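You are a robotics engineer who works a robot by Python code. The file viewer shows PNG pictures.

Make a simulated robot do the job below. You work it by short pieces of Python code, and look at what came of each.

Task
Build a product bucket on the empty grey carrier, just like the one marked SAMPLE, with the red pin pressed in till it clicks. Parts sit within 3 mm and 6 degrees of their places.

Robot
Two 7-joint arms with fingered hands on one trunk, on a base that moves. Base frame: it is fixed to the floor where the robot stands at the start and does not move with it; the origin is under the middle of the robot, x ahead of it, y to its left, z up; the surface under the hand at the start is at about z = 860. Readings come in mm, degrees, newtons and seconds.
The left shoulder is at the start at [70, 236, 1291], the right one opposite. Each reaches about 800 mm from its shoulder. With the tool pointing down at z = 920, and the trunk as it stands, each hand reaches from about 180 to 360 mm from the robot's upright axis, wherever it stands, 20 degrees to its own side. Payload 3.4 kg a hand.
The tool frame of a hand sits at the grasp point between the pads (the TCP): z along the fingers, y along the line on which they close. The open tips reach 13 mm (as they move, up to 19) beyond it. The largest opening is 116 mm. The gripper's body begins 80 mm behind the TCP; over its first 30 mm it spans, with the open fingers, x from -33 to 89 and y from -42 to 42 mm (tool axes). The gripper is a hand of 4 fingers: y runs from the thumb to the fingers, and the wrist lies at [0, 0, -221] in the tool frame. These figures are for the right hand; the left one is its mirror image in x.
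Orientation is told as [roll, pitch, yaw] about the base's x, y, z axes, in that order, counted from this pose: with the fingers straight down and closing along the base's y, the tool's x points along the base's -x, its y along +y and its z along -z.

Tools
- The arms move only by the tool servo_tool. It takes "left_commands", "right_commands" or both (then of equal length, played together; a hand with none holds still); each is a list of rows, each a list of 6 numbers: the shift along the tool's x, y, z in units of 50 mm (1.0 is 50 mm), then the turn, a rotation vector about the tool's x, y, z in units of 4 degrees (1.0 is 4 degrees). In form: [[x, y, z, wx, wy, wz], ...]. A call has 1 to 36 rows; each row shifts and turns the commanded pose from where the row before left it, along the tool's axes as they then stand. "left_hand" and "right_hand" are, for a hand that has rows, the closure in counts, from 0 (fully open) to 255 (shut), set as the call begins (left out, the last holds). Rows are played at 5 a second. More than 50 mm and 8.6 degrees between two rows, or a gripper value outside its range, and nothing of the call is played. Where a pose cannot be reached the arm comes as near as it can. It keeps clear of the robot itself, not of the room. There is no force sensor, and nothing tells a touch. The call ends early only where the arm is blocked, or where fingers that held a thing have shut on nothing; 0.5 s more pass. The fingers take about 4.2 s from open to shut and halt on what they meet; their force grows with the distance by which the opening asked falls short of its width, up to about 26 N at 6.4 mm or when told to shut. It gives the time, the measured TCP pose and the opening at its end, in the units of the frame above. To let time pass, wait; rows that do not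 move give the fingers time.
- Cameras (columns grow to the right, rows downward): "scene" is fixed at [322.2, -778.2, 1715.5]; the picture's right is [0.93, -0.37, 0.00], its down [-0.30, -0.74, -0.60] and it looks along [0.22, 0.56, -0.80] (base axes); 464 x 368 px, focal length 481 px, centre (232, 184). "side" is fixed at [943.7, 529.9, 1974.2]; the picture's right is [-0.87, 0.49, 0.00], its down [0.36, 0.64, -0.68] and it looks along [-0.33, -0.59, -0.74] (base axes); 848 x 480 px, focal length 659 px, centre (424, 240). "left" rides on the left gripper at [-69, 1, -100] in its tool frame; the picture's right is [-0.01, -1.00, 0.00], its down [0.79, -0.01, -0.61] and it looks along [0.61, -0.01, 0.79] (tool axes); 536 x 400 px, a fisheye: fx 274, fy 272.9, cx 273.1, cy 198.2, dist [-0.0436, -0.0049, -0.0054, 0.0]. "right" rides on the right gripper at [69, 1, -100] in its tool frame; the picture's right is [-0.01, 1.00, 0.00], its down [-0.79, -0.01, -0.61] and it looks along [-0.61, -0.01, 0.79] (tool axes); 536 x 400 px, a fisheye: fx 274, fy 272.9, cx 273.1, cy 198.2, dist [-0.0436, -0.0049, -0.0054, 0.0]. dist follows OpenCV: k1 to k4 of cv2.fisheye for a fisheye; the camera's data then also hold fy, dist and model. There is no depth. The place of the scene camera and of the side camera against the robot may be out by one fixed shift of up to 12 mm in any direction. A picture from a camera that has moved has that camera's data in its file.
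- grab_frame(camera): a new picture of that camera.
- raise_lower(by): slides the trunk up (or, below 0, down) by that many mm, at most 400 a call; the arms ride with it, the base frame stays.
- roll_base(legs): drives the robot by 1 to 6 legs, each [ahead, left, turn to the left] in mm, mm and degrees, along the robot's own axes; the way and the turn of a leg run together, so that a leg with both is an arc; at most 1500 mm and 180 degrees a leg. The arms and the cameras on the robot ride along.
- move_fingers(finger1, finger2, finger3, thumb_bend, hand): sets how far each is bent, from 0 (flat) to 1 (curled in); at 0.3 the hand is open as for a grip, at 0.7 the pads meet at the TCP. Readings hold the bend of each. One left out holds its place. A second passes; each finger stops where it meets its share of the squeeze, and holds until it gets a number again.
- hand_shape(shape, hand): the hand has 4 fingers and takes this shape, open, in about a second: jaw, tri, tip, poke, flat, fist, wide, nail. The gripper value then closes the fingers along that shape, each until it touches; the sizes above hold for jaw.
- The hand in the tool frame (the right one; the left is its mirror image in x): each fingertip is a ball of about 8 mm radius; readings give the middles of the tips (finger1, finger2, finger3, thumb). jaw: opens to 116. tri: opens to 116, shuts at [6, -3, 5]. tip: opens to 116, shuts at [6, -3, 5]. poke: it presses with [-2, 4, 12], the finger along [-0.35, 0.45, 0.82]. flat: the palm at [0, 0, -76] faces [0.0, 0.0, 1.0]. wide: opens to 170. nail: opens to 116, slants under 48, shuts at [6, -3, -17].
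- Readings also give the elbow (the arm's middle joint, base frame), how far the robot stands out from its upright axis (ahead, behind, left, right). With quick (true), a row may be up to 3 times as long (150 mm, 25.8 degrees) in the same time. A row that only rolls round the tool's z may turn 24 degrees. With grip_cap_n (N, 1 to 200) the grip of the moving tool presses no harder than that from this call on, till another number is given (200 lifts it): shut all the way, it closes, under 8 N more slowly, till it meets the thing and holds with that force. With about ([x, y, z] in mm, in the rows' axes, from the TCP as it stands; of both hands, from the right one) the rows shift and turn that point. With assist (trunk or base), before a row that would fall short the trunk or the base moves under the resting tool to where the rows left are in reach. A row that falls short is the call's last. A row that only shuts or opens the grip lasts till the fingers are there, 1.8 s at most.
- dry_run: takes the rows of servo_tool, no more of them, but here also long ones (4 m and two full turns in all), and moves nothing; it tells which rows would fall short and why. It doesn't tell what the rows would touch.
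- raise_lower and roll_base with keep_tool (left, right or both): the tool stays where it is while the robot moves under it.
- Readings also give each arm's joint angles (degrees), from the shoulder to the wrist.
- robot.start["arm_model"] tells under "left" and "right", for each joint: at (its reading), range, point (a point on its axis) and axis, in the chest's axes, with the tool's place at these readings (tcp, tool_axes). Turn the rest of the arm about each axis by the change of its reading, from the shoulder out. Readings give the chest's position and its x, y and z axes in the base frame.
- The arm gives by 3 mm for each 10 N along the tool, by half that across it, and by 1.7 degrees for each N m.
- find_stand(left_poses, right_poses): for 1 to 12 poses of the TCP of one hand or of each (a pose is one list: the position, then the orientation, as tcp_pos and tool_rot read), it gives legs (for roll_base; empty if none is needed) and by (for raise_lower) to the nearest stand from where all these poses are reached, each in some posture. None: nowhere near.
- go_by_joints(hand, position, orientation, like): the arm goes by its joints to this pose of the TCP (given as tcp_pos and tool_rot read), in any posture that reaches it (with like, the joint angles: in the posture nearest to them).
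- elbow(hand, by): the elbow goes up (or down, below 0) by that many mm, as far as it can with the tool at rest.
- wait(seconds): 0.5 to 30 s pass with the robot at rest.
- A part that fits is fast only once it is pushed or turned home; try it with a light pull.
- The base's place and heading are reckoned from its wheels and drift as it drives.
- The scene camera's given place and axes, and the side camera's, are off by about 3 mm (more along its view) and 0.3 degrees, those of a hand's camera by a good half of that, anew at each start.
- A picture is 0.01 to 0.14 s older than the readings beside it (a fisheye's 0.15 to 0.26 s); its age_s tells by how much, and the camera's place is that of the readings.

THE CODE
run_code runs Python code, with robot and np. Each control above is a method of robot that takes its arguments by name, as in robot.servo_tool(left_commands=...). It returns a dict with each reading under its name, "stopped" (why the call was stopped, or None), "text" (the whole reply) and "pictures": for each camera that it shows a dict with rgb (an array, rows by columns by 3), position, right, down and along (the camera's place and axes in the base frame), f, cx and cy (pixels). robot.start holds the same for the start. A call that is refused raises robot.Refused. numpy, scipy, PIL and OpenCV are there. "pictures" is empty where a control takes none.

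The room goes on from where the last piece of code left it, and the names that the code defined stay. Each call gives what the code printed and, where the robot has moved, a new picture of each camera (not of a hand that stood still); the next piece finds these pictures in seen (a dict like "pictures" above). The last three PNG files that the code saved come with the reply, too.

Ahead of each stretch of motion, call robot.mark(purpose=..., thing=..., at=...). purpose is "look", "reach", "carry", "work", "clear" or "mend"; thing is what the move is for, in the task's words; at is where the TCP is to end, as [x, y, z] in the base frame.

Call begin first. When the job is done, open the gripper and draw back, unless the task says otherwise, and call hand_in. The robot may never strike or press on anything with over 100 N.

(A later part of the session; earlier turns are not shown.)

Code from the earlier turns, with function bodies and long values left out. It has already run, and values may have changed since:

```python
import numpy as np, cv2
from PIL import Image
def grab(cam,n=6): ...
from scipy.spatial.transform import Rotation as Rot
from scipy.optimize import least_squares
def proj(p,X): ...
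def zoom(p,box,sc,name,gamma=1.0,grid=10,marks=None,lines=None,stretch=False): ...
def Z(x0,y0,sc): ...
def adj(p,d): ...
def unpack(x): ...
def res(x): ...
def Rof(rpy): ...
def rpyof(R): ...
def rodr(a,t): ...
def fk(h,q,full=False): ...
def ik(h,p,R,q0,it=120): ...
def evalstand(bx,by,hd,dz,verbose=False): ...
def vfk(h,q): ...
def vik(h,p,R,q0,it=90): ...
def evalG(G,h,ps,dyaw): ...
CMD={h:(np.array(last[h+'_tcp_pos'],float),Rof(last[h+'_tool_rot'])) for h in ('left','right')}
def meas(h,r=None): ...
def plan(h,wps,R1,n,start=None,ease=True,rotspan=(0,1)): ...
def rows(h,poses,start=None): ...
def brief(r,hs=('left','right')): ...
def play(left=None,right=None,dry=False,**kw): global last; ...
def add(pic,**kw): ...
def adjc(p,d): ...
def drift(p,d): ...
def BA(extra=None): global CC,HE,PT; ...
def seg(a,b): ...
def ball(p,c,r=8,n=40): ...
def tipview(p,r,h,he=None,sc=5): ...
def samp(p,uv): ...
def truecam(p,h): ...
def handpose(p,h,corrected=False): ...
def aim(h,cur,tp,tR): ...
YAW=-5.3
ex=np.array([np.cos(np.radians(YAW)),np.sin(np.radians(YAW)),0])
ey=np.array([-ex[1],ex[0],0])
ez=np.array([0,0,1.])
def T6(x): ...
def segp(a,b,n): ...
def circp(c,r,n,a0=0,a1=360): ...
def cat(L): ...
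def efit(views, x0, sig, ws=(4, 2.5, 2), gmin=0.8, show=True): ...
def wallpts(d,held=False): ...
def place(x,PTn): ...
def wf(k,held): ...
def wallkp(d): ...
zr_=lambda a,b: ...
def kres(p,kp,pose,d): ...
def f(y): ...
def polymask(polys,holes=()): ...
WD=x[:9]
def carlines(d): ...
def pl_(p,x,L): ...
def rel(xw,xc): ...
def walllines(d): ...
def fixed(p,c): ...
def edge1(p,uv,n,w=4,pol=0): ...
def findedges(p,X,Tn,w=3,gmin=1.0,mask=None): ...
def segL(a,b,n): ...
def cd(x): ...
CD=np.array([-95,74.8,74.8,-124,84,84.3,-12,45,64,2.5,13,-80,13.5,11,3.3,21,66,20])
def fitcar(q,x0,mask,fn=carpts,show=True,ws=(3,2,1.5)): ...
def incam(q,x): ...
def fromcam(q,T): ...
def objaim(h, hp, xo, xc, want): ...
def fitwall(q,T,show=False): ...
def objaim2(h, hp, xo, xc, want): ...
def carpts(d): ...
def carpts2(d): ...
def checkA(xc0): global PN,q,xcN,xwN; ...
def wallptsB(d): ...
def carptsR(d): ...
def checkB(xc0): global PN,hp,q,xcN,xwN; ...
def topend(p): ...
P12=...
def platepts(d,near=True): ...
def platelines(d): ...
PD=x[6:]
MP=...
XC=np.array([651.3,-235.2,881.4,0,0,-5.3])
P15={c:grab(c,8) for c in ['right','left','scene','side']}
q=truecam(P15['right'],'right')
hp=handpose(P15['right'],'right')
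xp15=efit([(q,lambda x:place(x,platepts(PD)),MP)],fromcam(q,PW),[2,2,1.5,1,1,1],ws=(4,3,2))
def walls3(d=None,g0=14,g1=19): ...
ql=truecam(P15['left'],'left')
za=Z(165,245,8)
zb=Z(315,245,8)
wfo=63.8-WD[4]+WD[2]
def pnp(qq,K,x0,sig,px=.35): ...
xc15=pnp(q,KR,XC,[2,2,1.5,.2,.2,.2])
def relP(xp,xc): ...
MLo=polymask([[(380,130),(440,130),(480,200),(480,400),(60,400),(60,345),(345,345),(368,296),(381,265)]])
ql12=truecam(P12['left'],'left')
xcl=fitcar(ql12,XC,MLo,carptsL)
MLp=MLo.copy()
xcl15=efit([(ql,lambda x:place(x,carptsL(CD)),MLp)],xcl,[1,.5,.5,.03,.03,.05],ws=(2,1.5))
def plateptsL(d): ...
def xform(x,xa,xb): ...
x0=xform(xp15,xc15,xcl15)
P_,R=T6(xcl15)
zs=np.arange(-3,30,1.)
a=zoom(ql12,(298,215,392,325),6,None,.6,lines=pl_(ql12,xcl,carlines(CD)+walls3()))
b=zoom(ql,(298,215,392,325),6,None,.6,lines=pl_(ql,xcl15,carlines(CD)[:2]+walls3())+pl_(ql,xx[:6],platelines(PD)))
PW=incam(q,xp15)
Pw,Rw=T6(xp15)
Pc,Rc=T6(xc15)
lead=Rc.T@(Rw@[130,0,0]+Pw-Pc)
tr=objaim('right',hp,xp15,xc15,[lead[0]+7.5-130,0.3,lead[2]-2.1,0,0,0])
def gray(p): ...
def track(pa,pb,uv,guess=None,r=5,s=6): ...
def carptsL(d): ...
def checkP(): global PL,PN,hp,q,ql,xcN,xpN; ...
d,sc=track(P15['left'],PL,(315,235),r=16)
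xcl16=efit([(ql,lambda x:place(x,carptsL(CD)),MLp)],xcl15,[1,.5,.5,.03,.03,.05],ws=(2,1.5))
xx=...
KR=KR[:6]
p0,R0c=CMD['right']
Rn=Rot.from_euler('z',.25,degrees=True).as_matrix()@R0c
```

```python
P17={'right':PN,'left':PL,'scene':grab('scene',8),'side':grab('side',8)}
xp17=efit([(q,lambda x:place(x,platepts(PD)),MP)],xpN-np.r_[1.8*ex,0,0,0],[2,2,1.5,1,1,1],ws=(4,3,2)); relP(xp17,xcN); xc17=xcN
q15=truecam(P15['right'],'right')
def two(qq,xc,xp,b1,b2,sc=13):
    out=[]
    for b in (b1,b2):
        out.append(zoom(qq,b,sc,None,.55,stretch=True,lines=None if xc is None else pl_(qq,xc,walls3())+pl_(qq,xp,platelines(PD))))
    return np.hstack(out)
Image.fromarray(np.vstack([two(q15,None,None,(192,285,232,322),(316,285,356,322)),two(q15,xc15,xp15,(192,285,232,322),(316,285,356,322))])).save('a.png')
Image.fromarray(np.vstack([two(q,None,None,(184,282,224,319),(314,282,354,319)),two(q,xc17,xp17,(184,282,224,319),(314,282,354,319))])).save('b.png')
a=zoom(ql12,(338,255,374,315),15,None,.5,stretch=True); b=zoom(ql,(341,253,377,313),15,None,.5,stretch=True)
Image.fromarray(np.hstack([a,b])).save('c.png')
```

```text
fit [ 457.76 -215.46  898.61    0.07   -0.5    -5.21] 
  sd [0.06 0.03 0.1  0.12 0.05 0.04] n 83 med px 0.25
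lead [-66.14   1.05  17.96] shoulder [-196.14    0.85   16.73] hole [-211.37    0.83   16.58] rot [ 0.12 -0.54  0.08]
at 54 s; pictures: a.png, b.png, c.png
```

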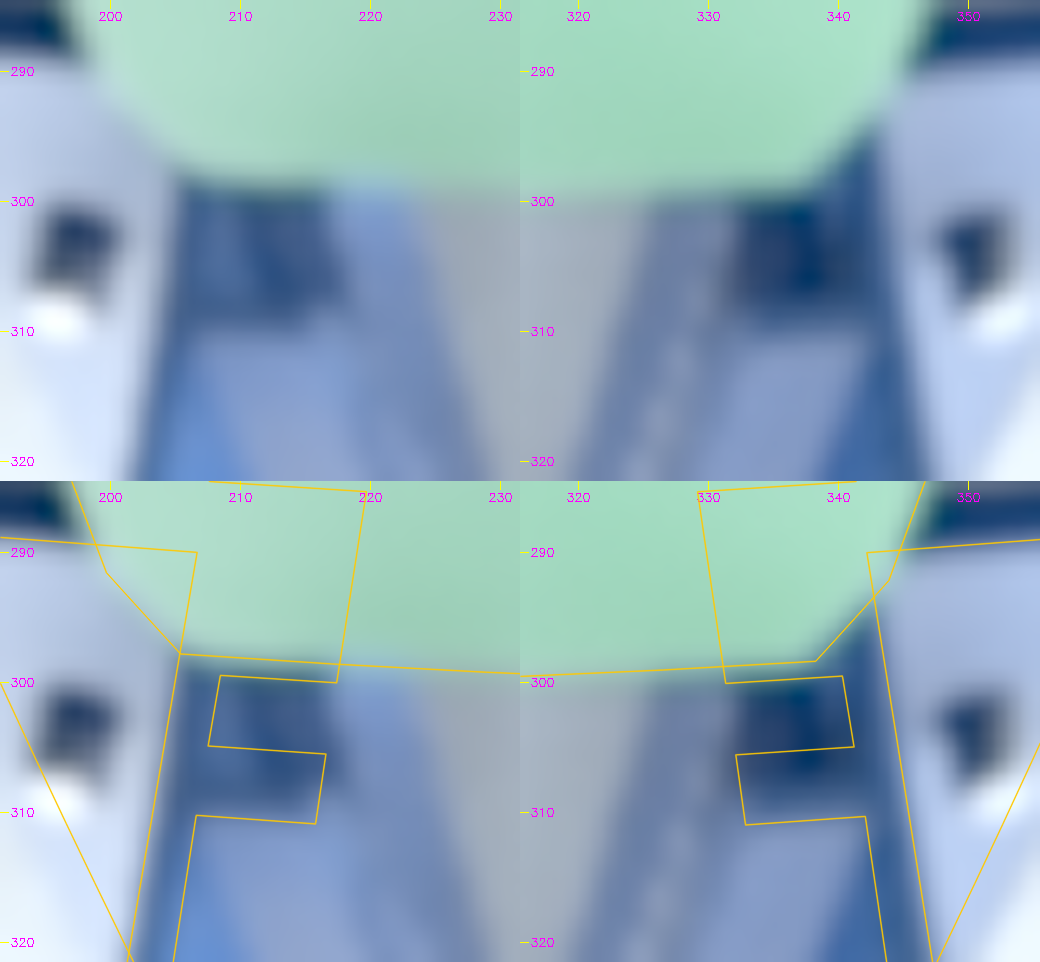

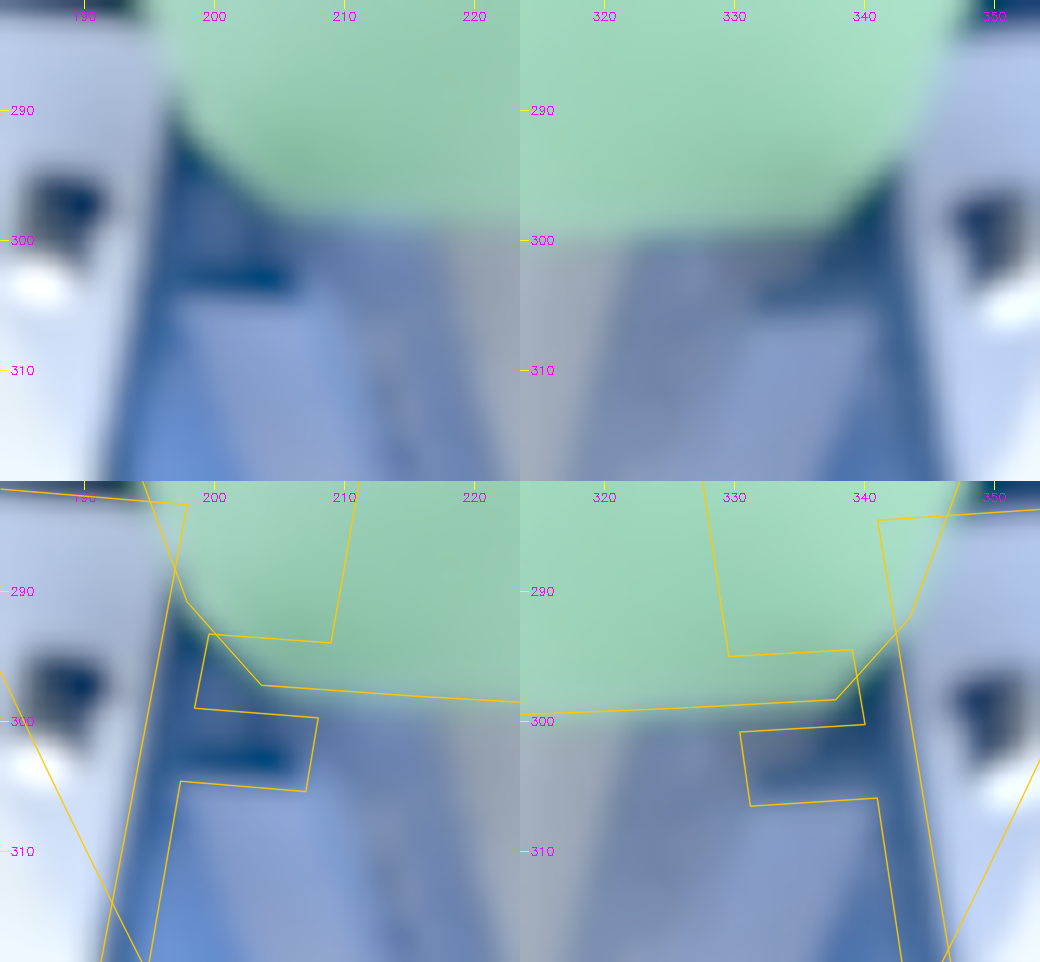

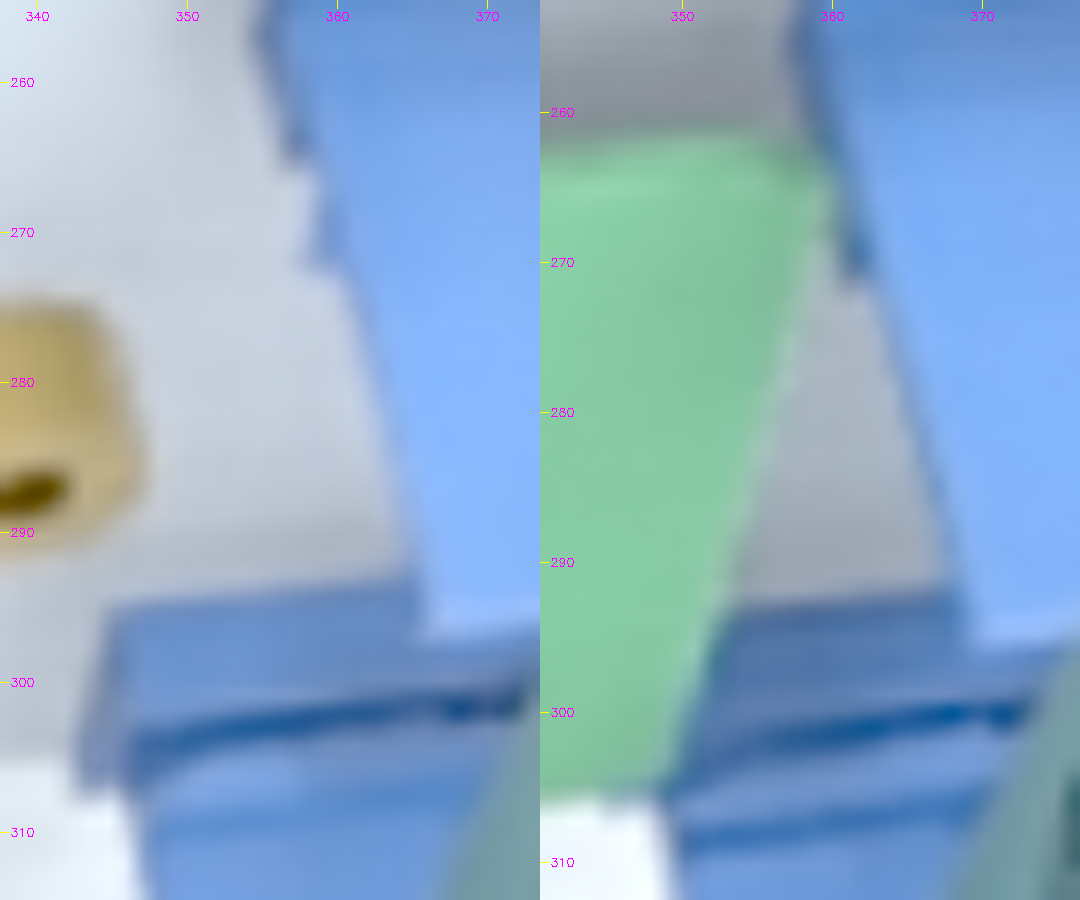

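```python
robot.mark(purpose="mend",thing="green bottom plate caught at the grooves' mouth",at=[489,-221,900])
p0=CMD['right'][0]
play(right=plan('right',[p0-14*ex+.2*ez,p0-16.5*ex-.3*ey+2.0*ez],None,5))
PN=grab('right',8); q=truecam(PN,'right')
xp18=efit([(q,lambda x:place(x,platepts(PD)),MP)],fromcam(q,incam(truecam(P17['right'],'right'),xp17)),[2,2,1.5,1,1,1],ws=(4,3,2)); PW=incam(q,xp18)
def checkP2():
    global xcl,xpl
    checkP()
    xcl=efit([(ql,lambda x:place(x,carptsL(CD)),MLp)],xcl15,[2,.5,.5,.03,.03,.1],ws=(3,1.5),show=False)
    xpl=efit([(ql,lambda x:place(x,plateptsL(np.r_[PD[:8],3.88])),MLo)],xform(xpN,xcN,xcl)+np.r_[2*ex,0,0,0],[2,.05,2,.1,.5,.05],ws=(3,1.5),show=False); print('left cam:'); relP(xpl,xcl)
    Image.fromarray(two(q,None,None,(186,282,226,319),(316,282,356,319))).save('c.png')
checkP2()
```

```text
t 55.5 stopped None chest [136.7, -193.9, 1291.3]
right [486.7, -219.8, 900.5] [-0.2, -0.2, -4.8] cmd [ 488.8 -221.2  899.9] [-0.2 -0.2 -4.7] w 98.7 q [43.6, 15.4, -74.9, 101.9, -134.1, 98.0, 166.4] elbow [368.5, -500.2, 1097.3]
   tips [[18.8, 53.8, 6.2], [-18.6, 53.9, 6.2], [-17.9, -54.7, 6.0], [19.1, -53.7, 5.7]] [0.38, 0.38, 0.38, 0.36]
fit [ 455.06 -217.51  900.54    0.01   -0.61   -5.16] 
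  sd [0.05 0.02 0.09 0.1  0.05 0.04] n 85 med px 0.17
[ 485.89 -220.    901.21] [-0.11 -0.29 -4.63]
tab/hole moved px [ 0.12 -2.25] [ 0.5  -3.38] [ 0.25 -2.88]
pnp [ 652.16 -236.51  882.25   -0.07    0.05   -5.29] [-0.1 -0.6 -0.9 -0.2 -0.2 -0.6  0.1  0.2  1.4  0.6 -0.2  0.6]
lead [-68.04   1.02  19.62] shoulder [-198.04    0.72   18.14] hole [-213.27    0.68   17.97] rot [ 0.08 -0.65  0.13]
left cam:
lead [-65.57   1.1   17.98] shoulder [-195.57    0.76   17.54] hole [-210.81    0.72   17.49] rot [-0.01 -0.19  0.15]
at 55 s; pictures: scene, right, left, side, a.png, b.png, c.png
```

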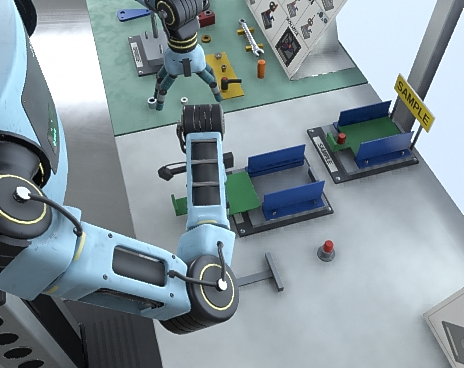

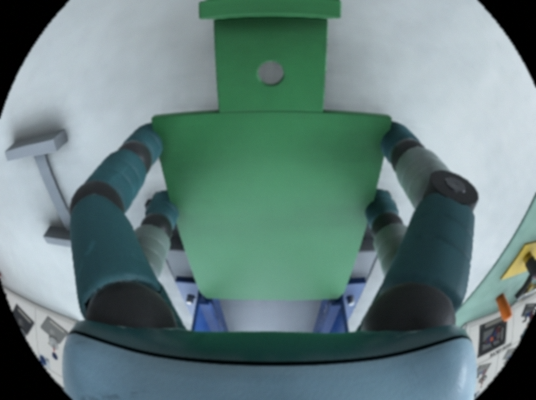

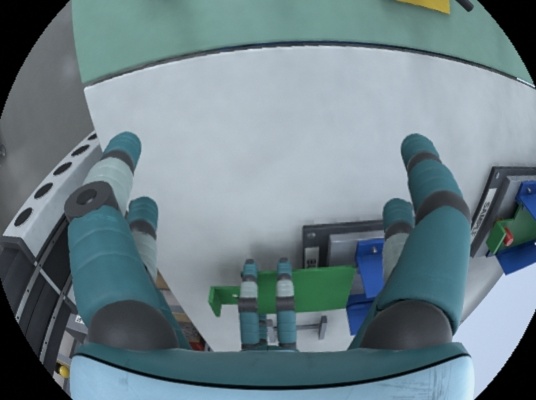

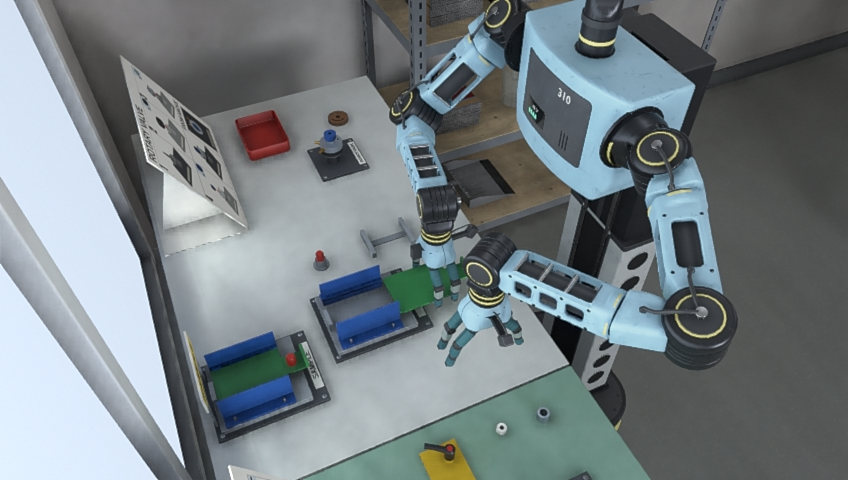

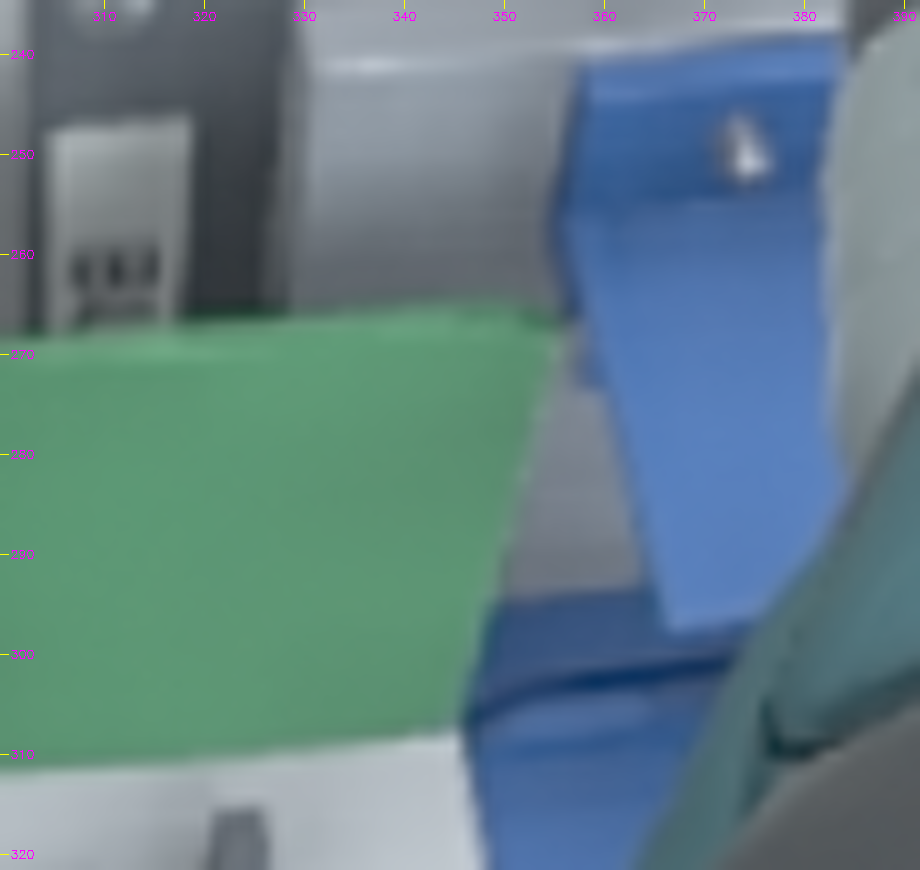

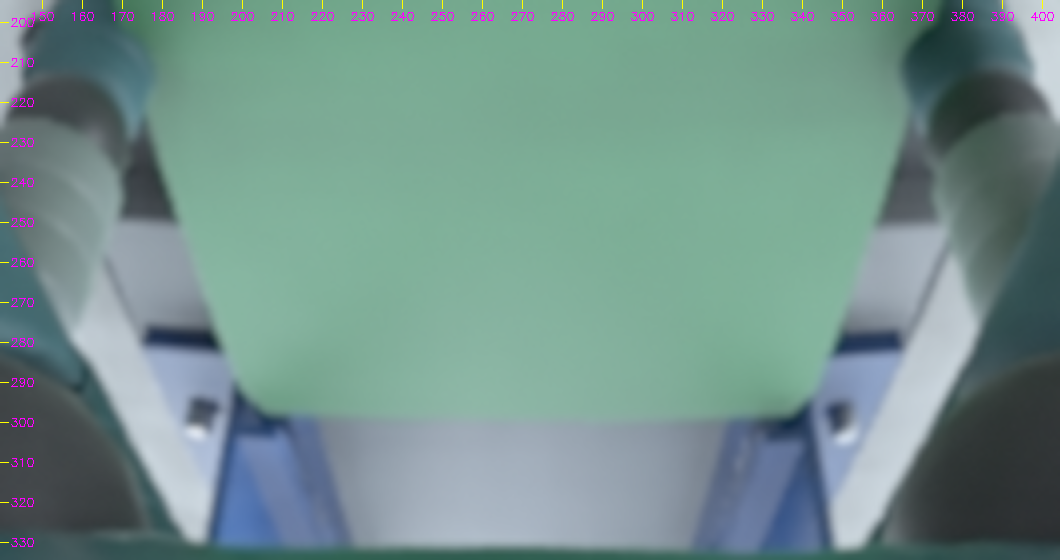

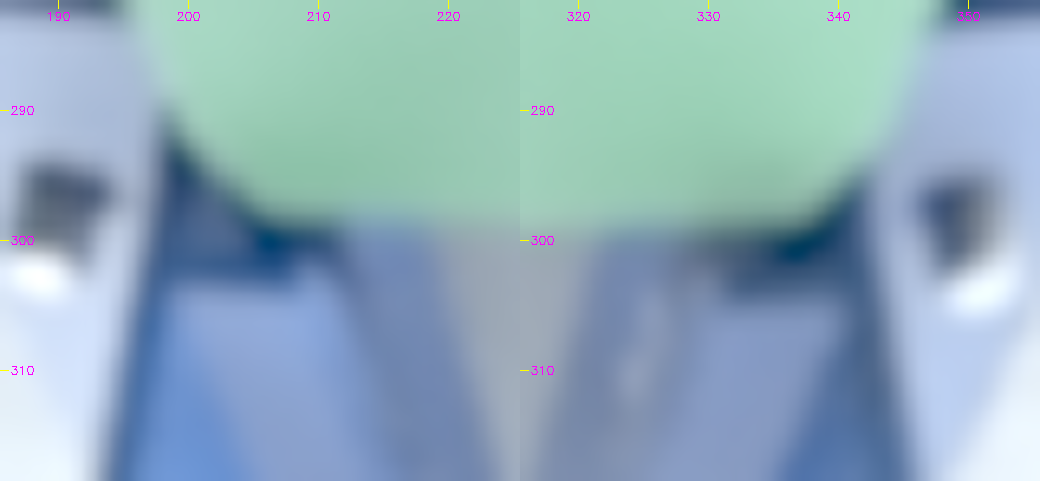

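```python
robot.mark(purpose="work",thing="slide the green bottom plate into the grooves",at=[556,-228,899])
p0=CMD['right'][0]
play(right=plan('right',[p0+1*ex+.6*ez-.5*ey,p0+7.5*ex-.5*ey+.6*ez],None,4))
checkP2()
```

```text
t 56.6 stopped None chest [136.7, -193.9, 1291.3]
right [494.9, -221.2, 900.4] [-0.2, -0.2, -4.8] cmd [ 496.2 -222.3  900.5] [-0.2 -0.2 -4.7] w 98.7 q [44.1, 15.4, -74.3, 100.8, -133.6, 97.8, 165.4] elbow [370.8, -499.5, 1104.1]
   tips [[18.8, 53.8, 6.2], [-18.6, 53.9, 6.2], [-17.9, -54.7, 6.0], [19.1, -53.7, 5.7]] [0.38, 0.38, 0.38, 0.36]
[ 493.6  -219.71  901.92] [-0.13 -0.13 -4.72]
tab/hole moved px [ 0.12 -2.25] [ 0.38 -3.38] [ 0.25 -2.88]
pnp [ 655.27 -234.39  881.87   -0.03    0.06   -5.33] [-0.1 -0.5 -0.8 -0.2 -0.2 -0.7  0.3  0.   1.1  0.5 -0.3  0.8]
lead [-63.29  -0.58  20.41] shoulder [-193.28   -0.75   19.27] hole [-208.52   -0.77   19.14] rot [ 0.02 -0.5   0.07]
left cam:
lead [-60.82  -0.5   18.92] shoulder [-190.82   -0.71   18.46] hole [-206.06   -0.74   18.4 ] rot [-0.01 -0.2   0.09]
at 57 s; pictures: scene, right, side, a.png, b.png, c.png
```

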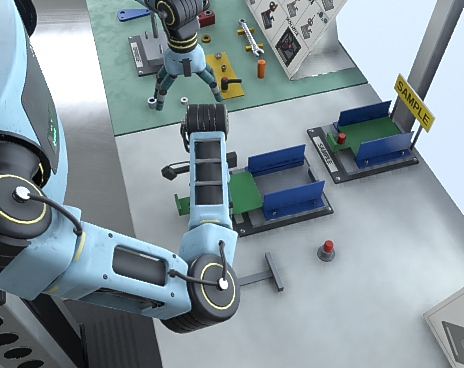

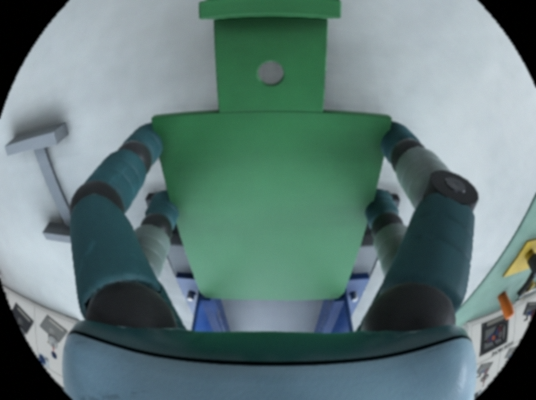

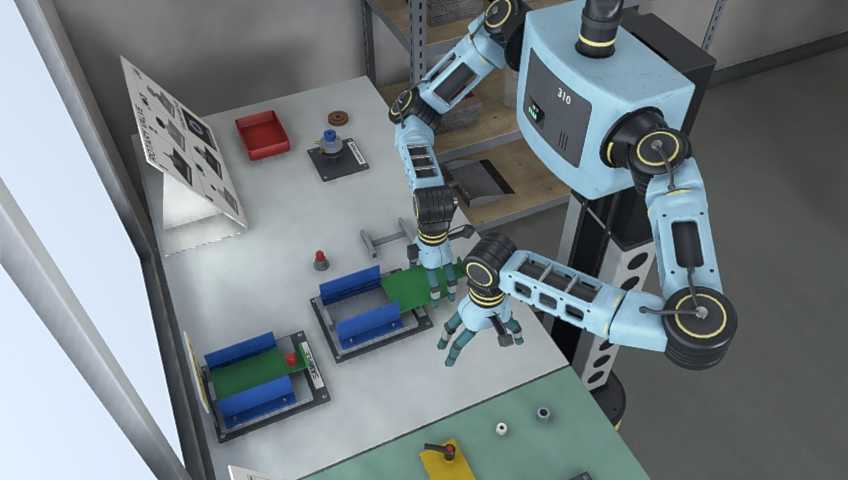

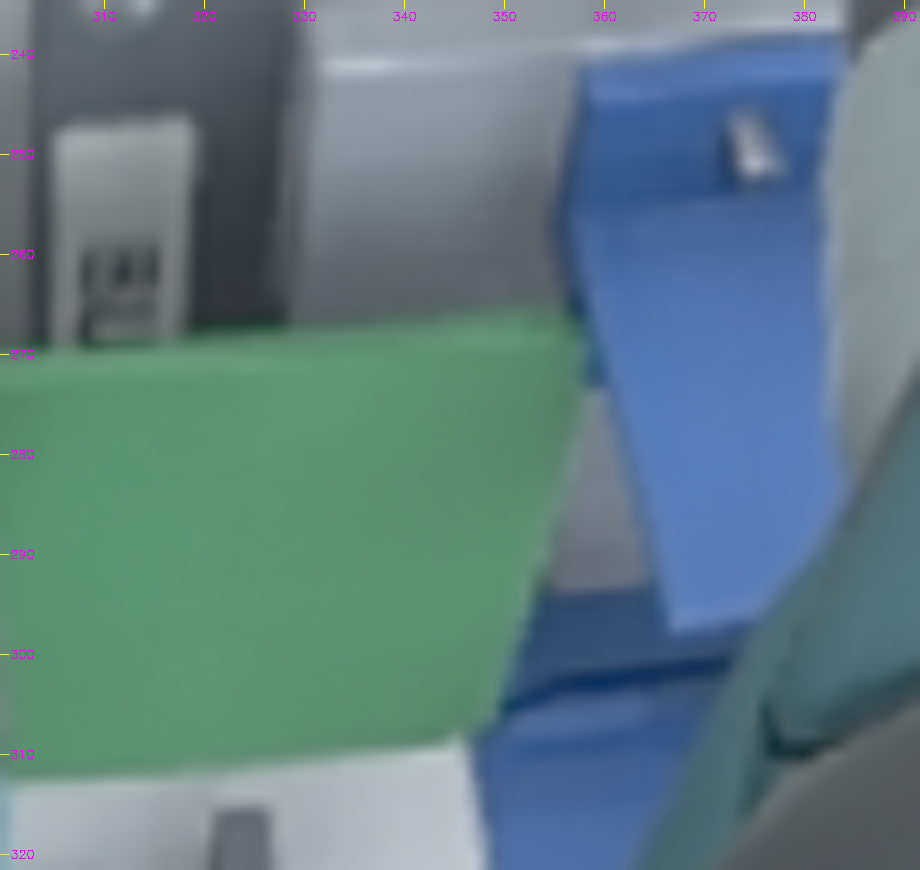

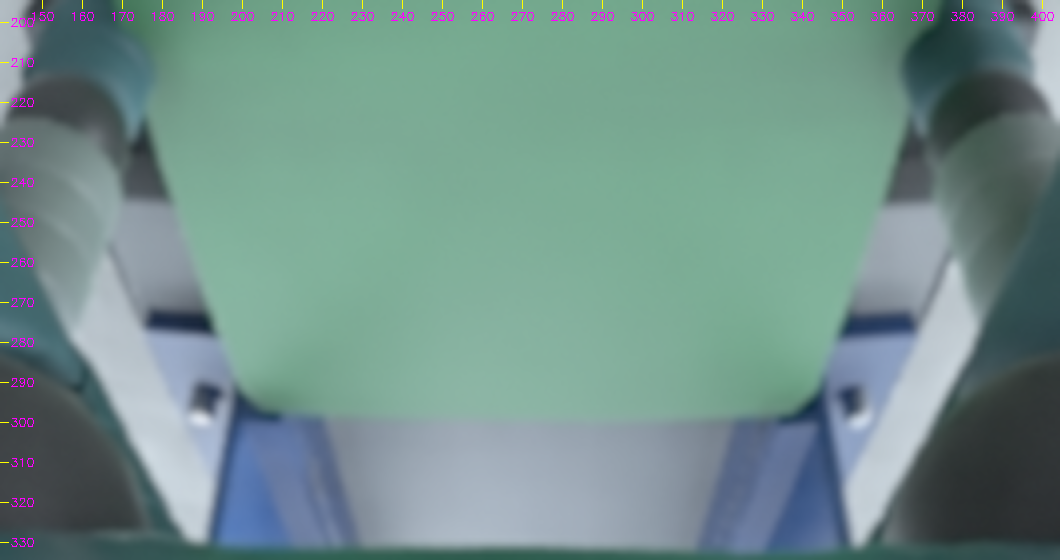

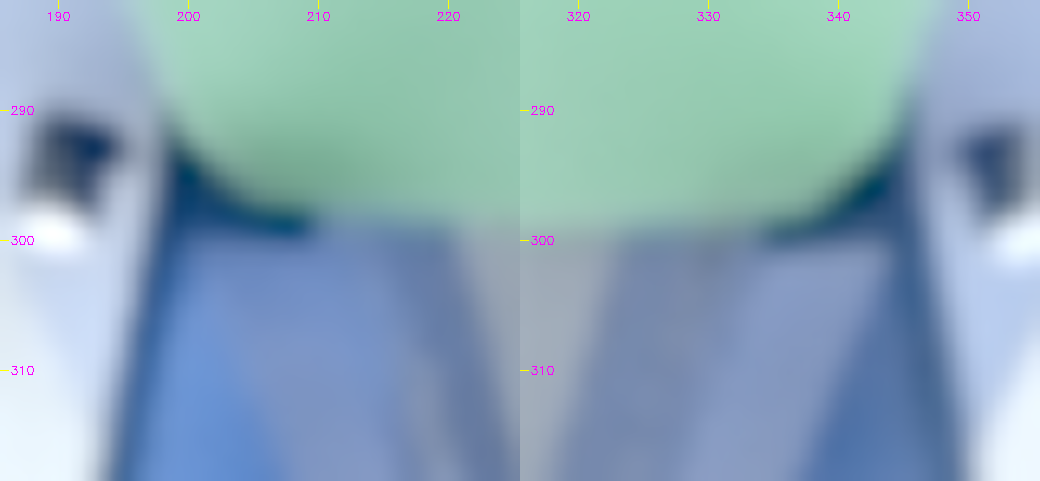

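```python
p0=CMD['right'][0]
play(right=plan('right',[p0+3*ex-.7*ez+.5*ey,p0+14*ex+.5*ey-.9*ez],None,5))
checkP2()
```

```text
t 57.9 stopped None chest [136.9, -193.9, 1291.2]
right [507.6, -220.8, 899.9] [-0.2, -0.1, -4.8] cmd [ 510.2 -223.1  899.6] [-0.2 -0.2 -4.7] w 98.7 q [45.1, 14.4, -73.7, 97.7, -133.0, 97.0, 163.5] elbow [375.8, -498.4, 1104.0]
   tips [[18.8, 53.8, 6.2], [-18.6, 53.9, 6.2], [-17.9, -54.7, 6.0], [19.1, -53.7, 5.7]] [0.38, 0.38, 0.38, 0.36]
[ 505.99 -222.11  900.56] [-0.25 -0.08 -4.71]
tab/hole moved px [ 0.   -2.38] [ 0.12 -3.  ] [ 0.62 -2.62]
pnp [ 652.43 -236.52  881.4    -0.08    0.07   -5.27] [ 0.1 -0.7 -0.9 -0.2 -0.4 -0.7  0.2  0.   1.2  0.7 -0.   0.9]
lead [-48.1    0.62  19.44] shoulder [-178.1     0.55   18.39] hole [-193.34    0.54   18.26] rot [-0.05 -0.47  0.03]
left cam:
lead [-45.3    0.68  17.17] shoulder [-175.3     0.62   17.95] hole [-190.54    0.62   18.04] rot [-0.07  0.34  0.02]
at 58 s; pictures: scene, right, side, a.png, b.png, c.png
```

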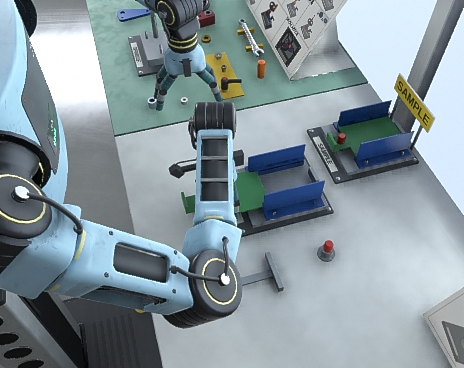

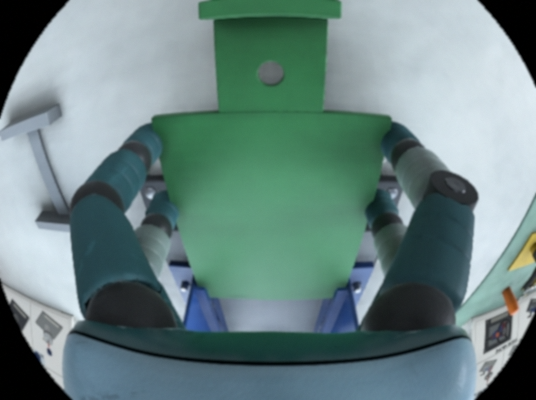

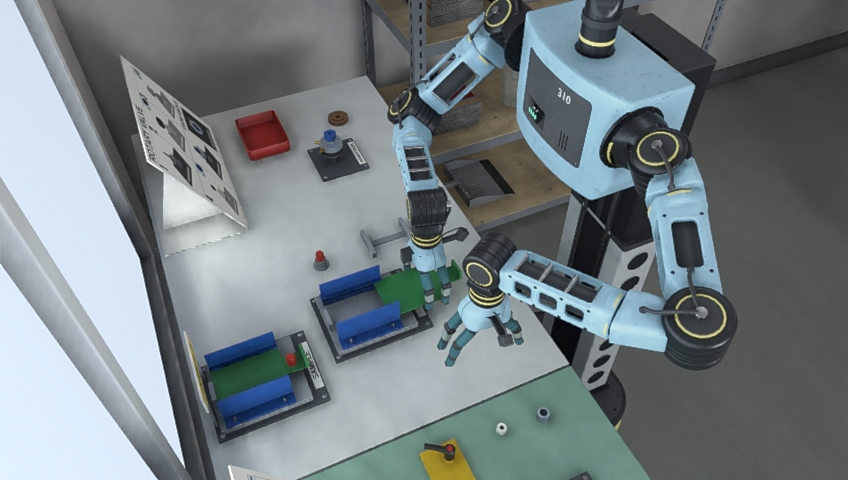

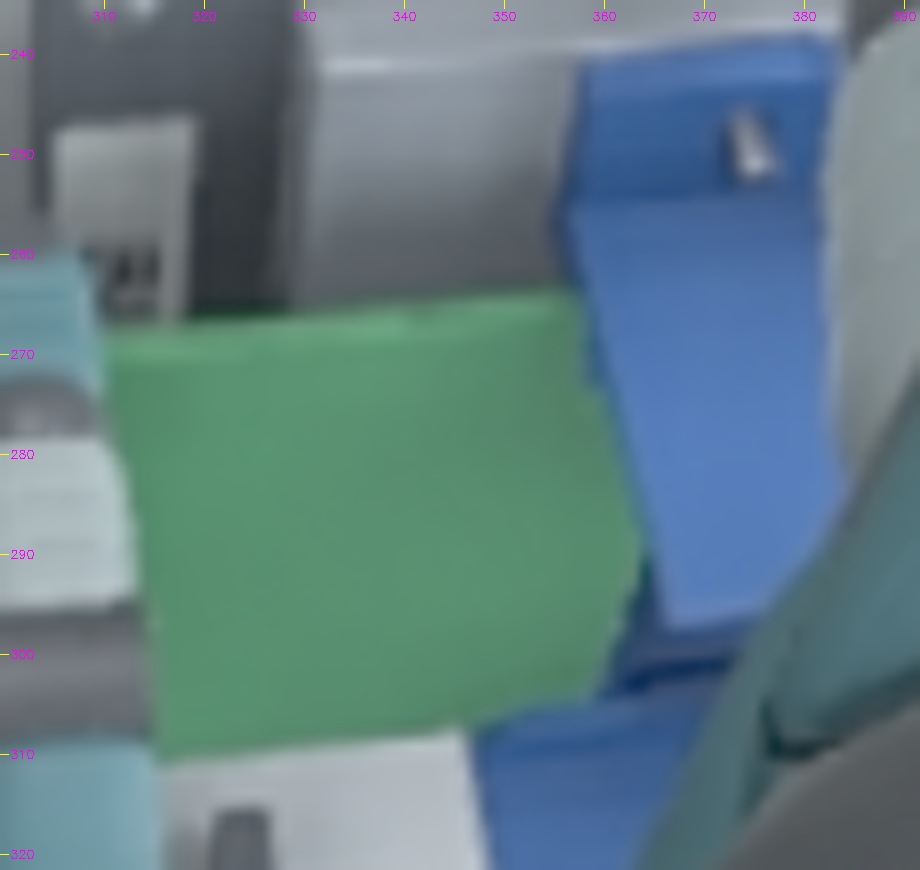

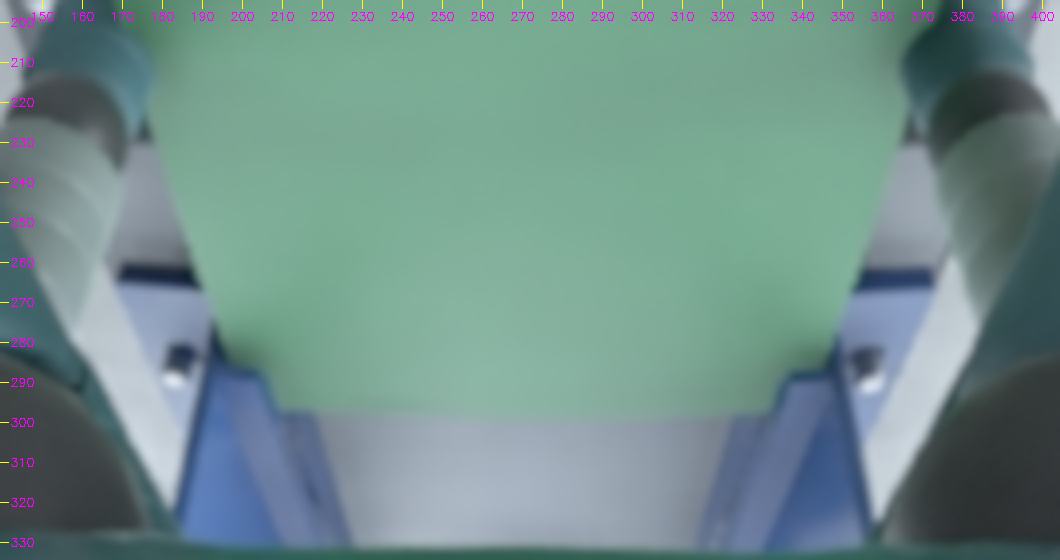

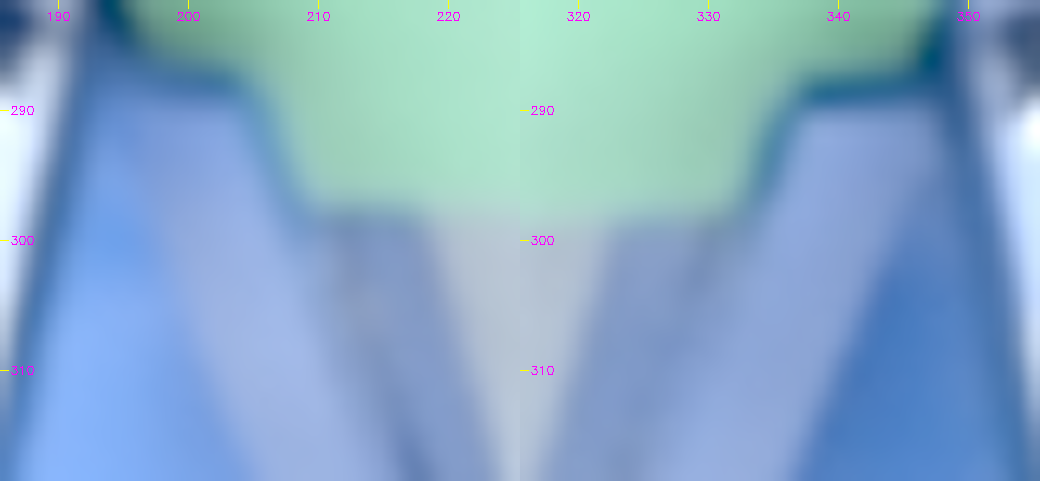

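```python
p0=CMD['right'][0]
play(right=plan('right',[p0+44*ex-.3*ey-.2*ez],None,9))
P19={c:grab(c,8) for c in ['right','left','scene','side']}
q=truecam(P19['right'],'right'); hp=handpose(P19['right'],'right'); print(hp[0],rpyof(hp[1])); ql=truecam(P19['left'],'left')
relP(fromcam(q,PW),XC)
print('tab/hole moved px',track(P15['right'],P19['right'],(270,75),r=16)[0]-[270,75])
zoom(ql,(240,215,400,330),7,'a.png',.6); zoom(P19['side'],(300,255,460,370),7,'b.png',.7)
```

```text
t 60.3 stopped None chest [137.0, -193.9, 1291.3]
right [552.5, -224.5, 898.1] [-0.2, -0.2, -4.8] cmd [ 554.  -227.5  899.4] [-0.2 -0.2 -4.7] w 98.5 q [48.4, 11.6, -71.9, 87.8, -131.4, 94.5, 157.1] elbow [387.7, -484.5, 1116.6]
   tips [[18.8, 53.8, 6.2], [-18.6, 53.9, 6.2], [-17.9, -54.7, 6.0], [19.1, -53.7, 5.7]] [0.38, 0.38, 0.38, 0.37]
[ 551.01 -224.16  900.29] [-0.11 -0.19 -4.7 ]
lead [-1.81  1.55 19.43] shoulder [-131.81    1.38   18.28] hole [-147.05    1.36   18.14] rot [ 0.01 -0.51  0.07]
tab/hole moved px [ 0.12 -3.12]
at 60 s; pictures: scene, right, side, a.png, b.png
```

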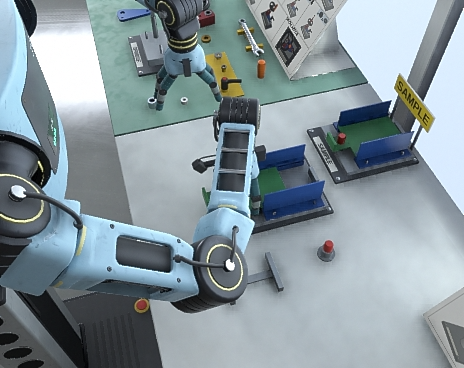

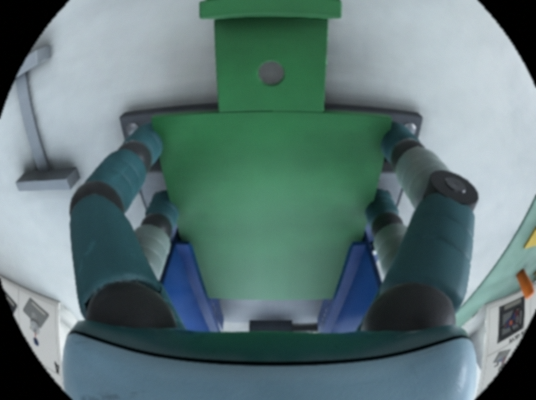

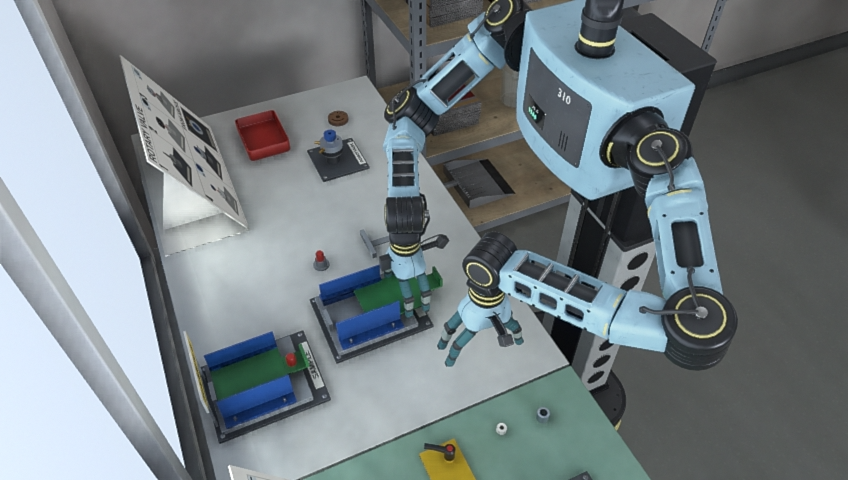

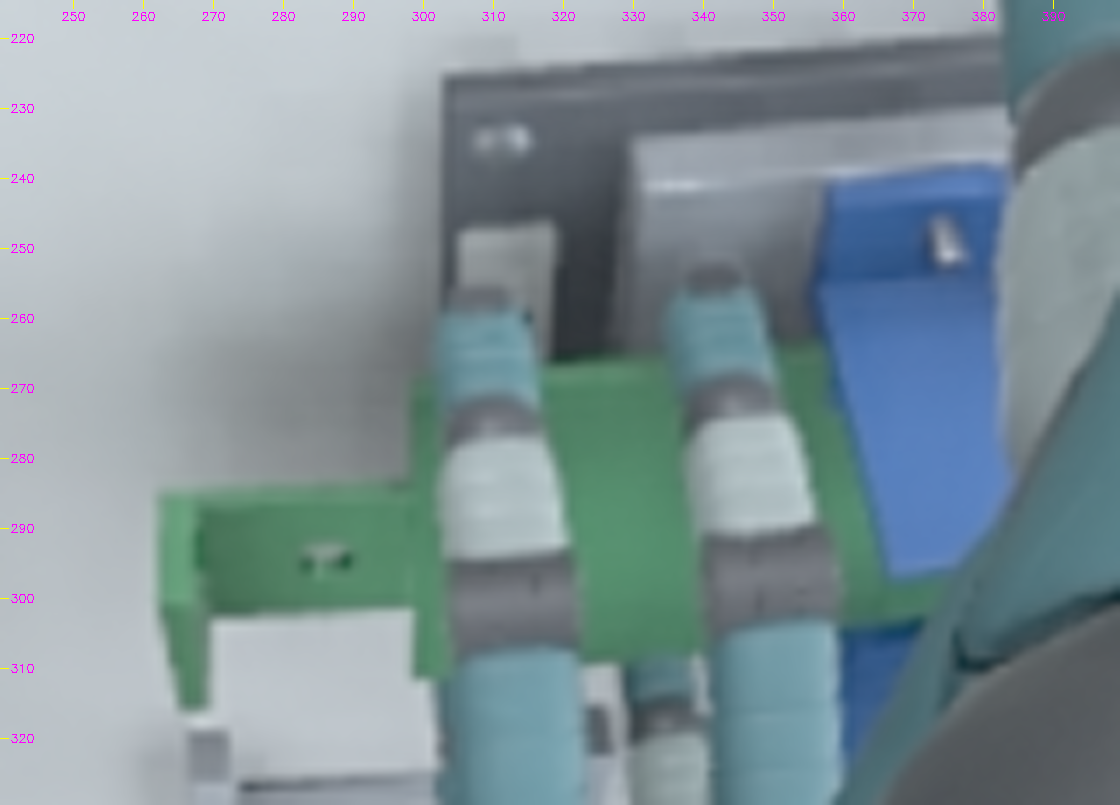

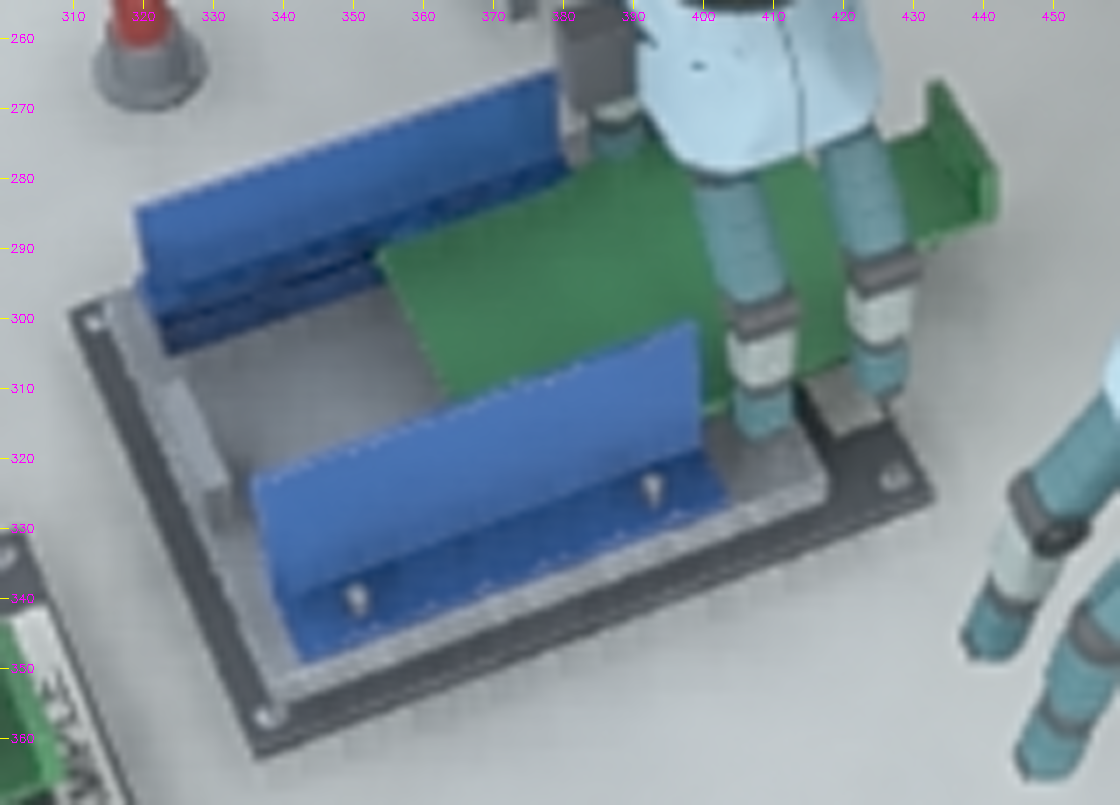

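```python
p0=CMD['right'][0]
hold=[(p0+.5*ez,CMD['right'][1]),(p0+1*ez,CMD['right'][1]),(p0+1*ez,CMD['right'][1])]
pr=hold+plan('right',[p0-50*ex+6*ez,p0-108*ex+8*ez],[0,0,-3.5],9,start=hold[-1])
r=play(right=pr,dry=True)
if 'every row is in reach' in r['text']:
    robot.mark(purpose="reach",thing="tab of the green bottom plate",at=[float(v) for v in pr[-1][0]])
    play(right=pr,right_hand=12)
    P20={c:grab(c,8) for c in ['right','left']}
    q=truecam(P20['right'],'right'); hp=handpose(P20['right'],'right'); print(hp[0],rpyof(hp[1]))
    def tonguepts(d):
        l,w,tw,hx,hr,t0,t1,th,tk=d
        return cat([segp([3,w,0],[55,w,0],12),segp([3,-w,0],[55,-w,0],12),segp([t0,-tw+2,-tk],[t0,tw-2,-tk],8),segp([t0,tw,0],[t0,tw,th-2],6),segp([t0,-tw,0],[t0,-tw,th-2],6),
           segp([0,tw+8,-tk],[0,w-3,-tk],6),segp([0,-tw-8,-tk],[0,-w+3,-tk],6)])
    x0=np.r_[XC[:3]-131.8*ex+18*ez,0,0,YAW]
    xp20=efit([(q,lambda x:place(x,tonguepts(PD)),None)],x0,[2,2,1.5,.3,.3,.5],ws=(5,3,2)); print('tab in tool',hp[1].T@(xp20[:3]+PD[5]*ex-hp[0]))
    zoom(q,(140,170,405,335),4,'a.png',.7,lines=pl_(q,xp20,platelines(PD)))
```

```text
every row is in reach
right fingertips at the last pose, as now bent (base frame): [[429.0, -161.0, 902.0], [467.0, -163.0, 902.0], [460.0, -271.0, 902.0], [422.0, -268.0, 902.0]]
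{'right_commands': (np.float64(17.1), np.float64(0.2))}
t 64.1 stopped None chest [136.5, -193.9, 1291.3]
right [445.5, -216.0, 907.9] [-0.1, -0.1, -3.4] cmd [ 446.5 -217.5  907.4] [ 0.   0.  -3.5] w 111.9 q [41.0, 17.1, -76.8, 110.5, -135.7, 100.9, 171.1] elbow [358.3, -509.8, 1093.4]
   tips [[19.4, 64.3, 4.9], [-18.8, 62.6, 5.5], [-19.1, -63.2, 5.0], [18.4, -63.2, 4.9]] [0.32, 0.32, 0.32, 0.31]
[ 442.65 -215.05  908.92] [ 0.03 -0.13 -3.37]
fit [ 523.26 -222.39  898.77   -0.04   -5.25   -5.39] 
  sd [0.39 0.08 0.27 0.18 0.42 0.12] n 56 med px 0.47
tab in tool [-37.22  -1.12  10.24]
at 64 s; pictures: scene, right, side, a.png
```

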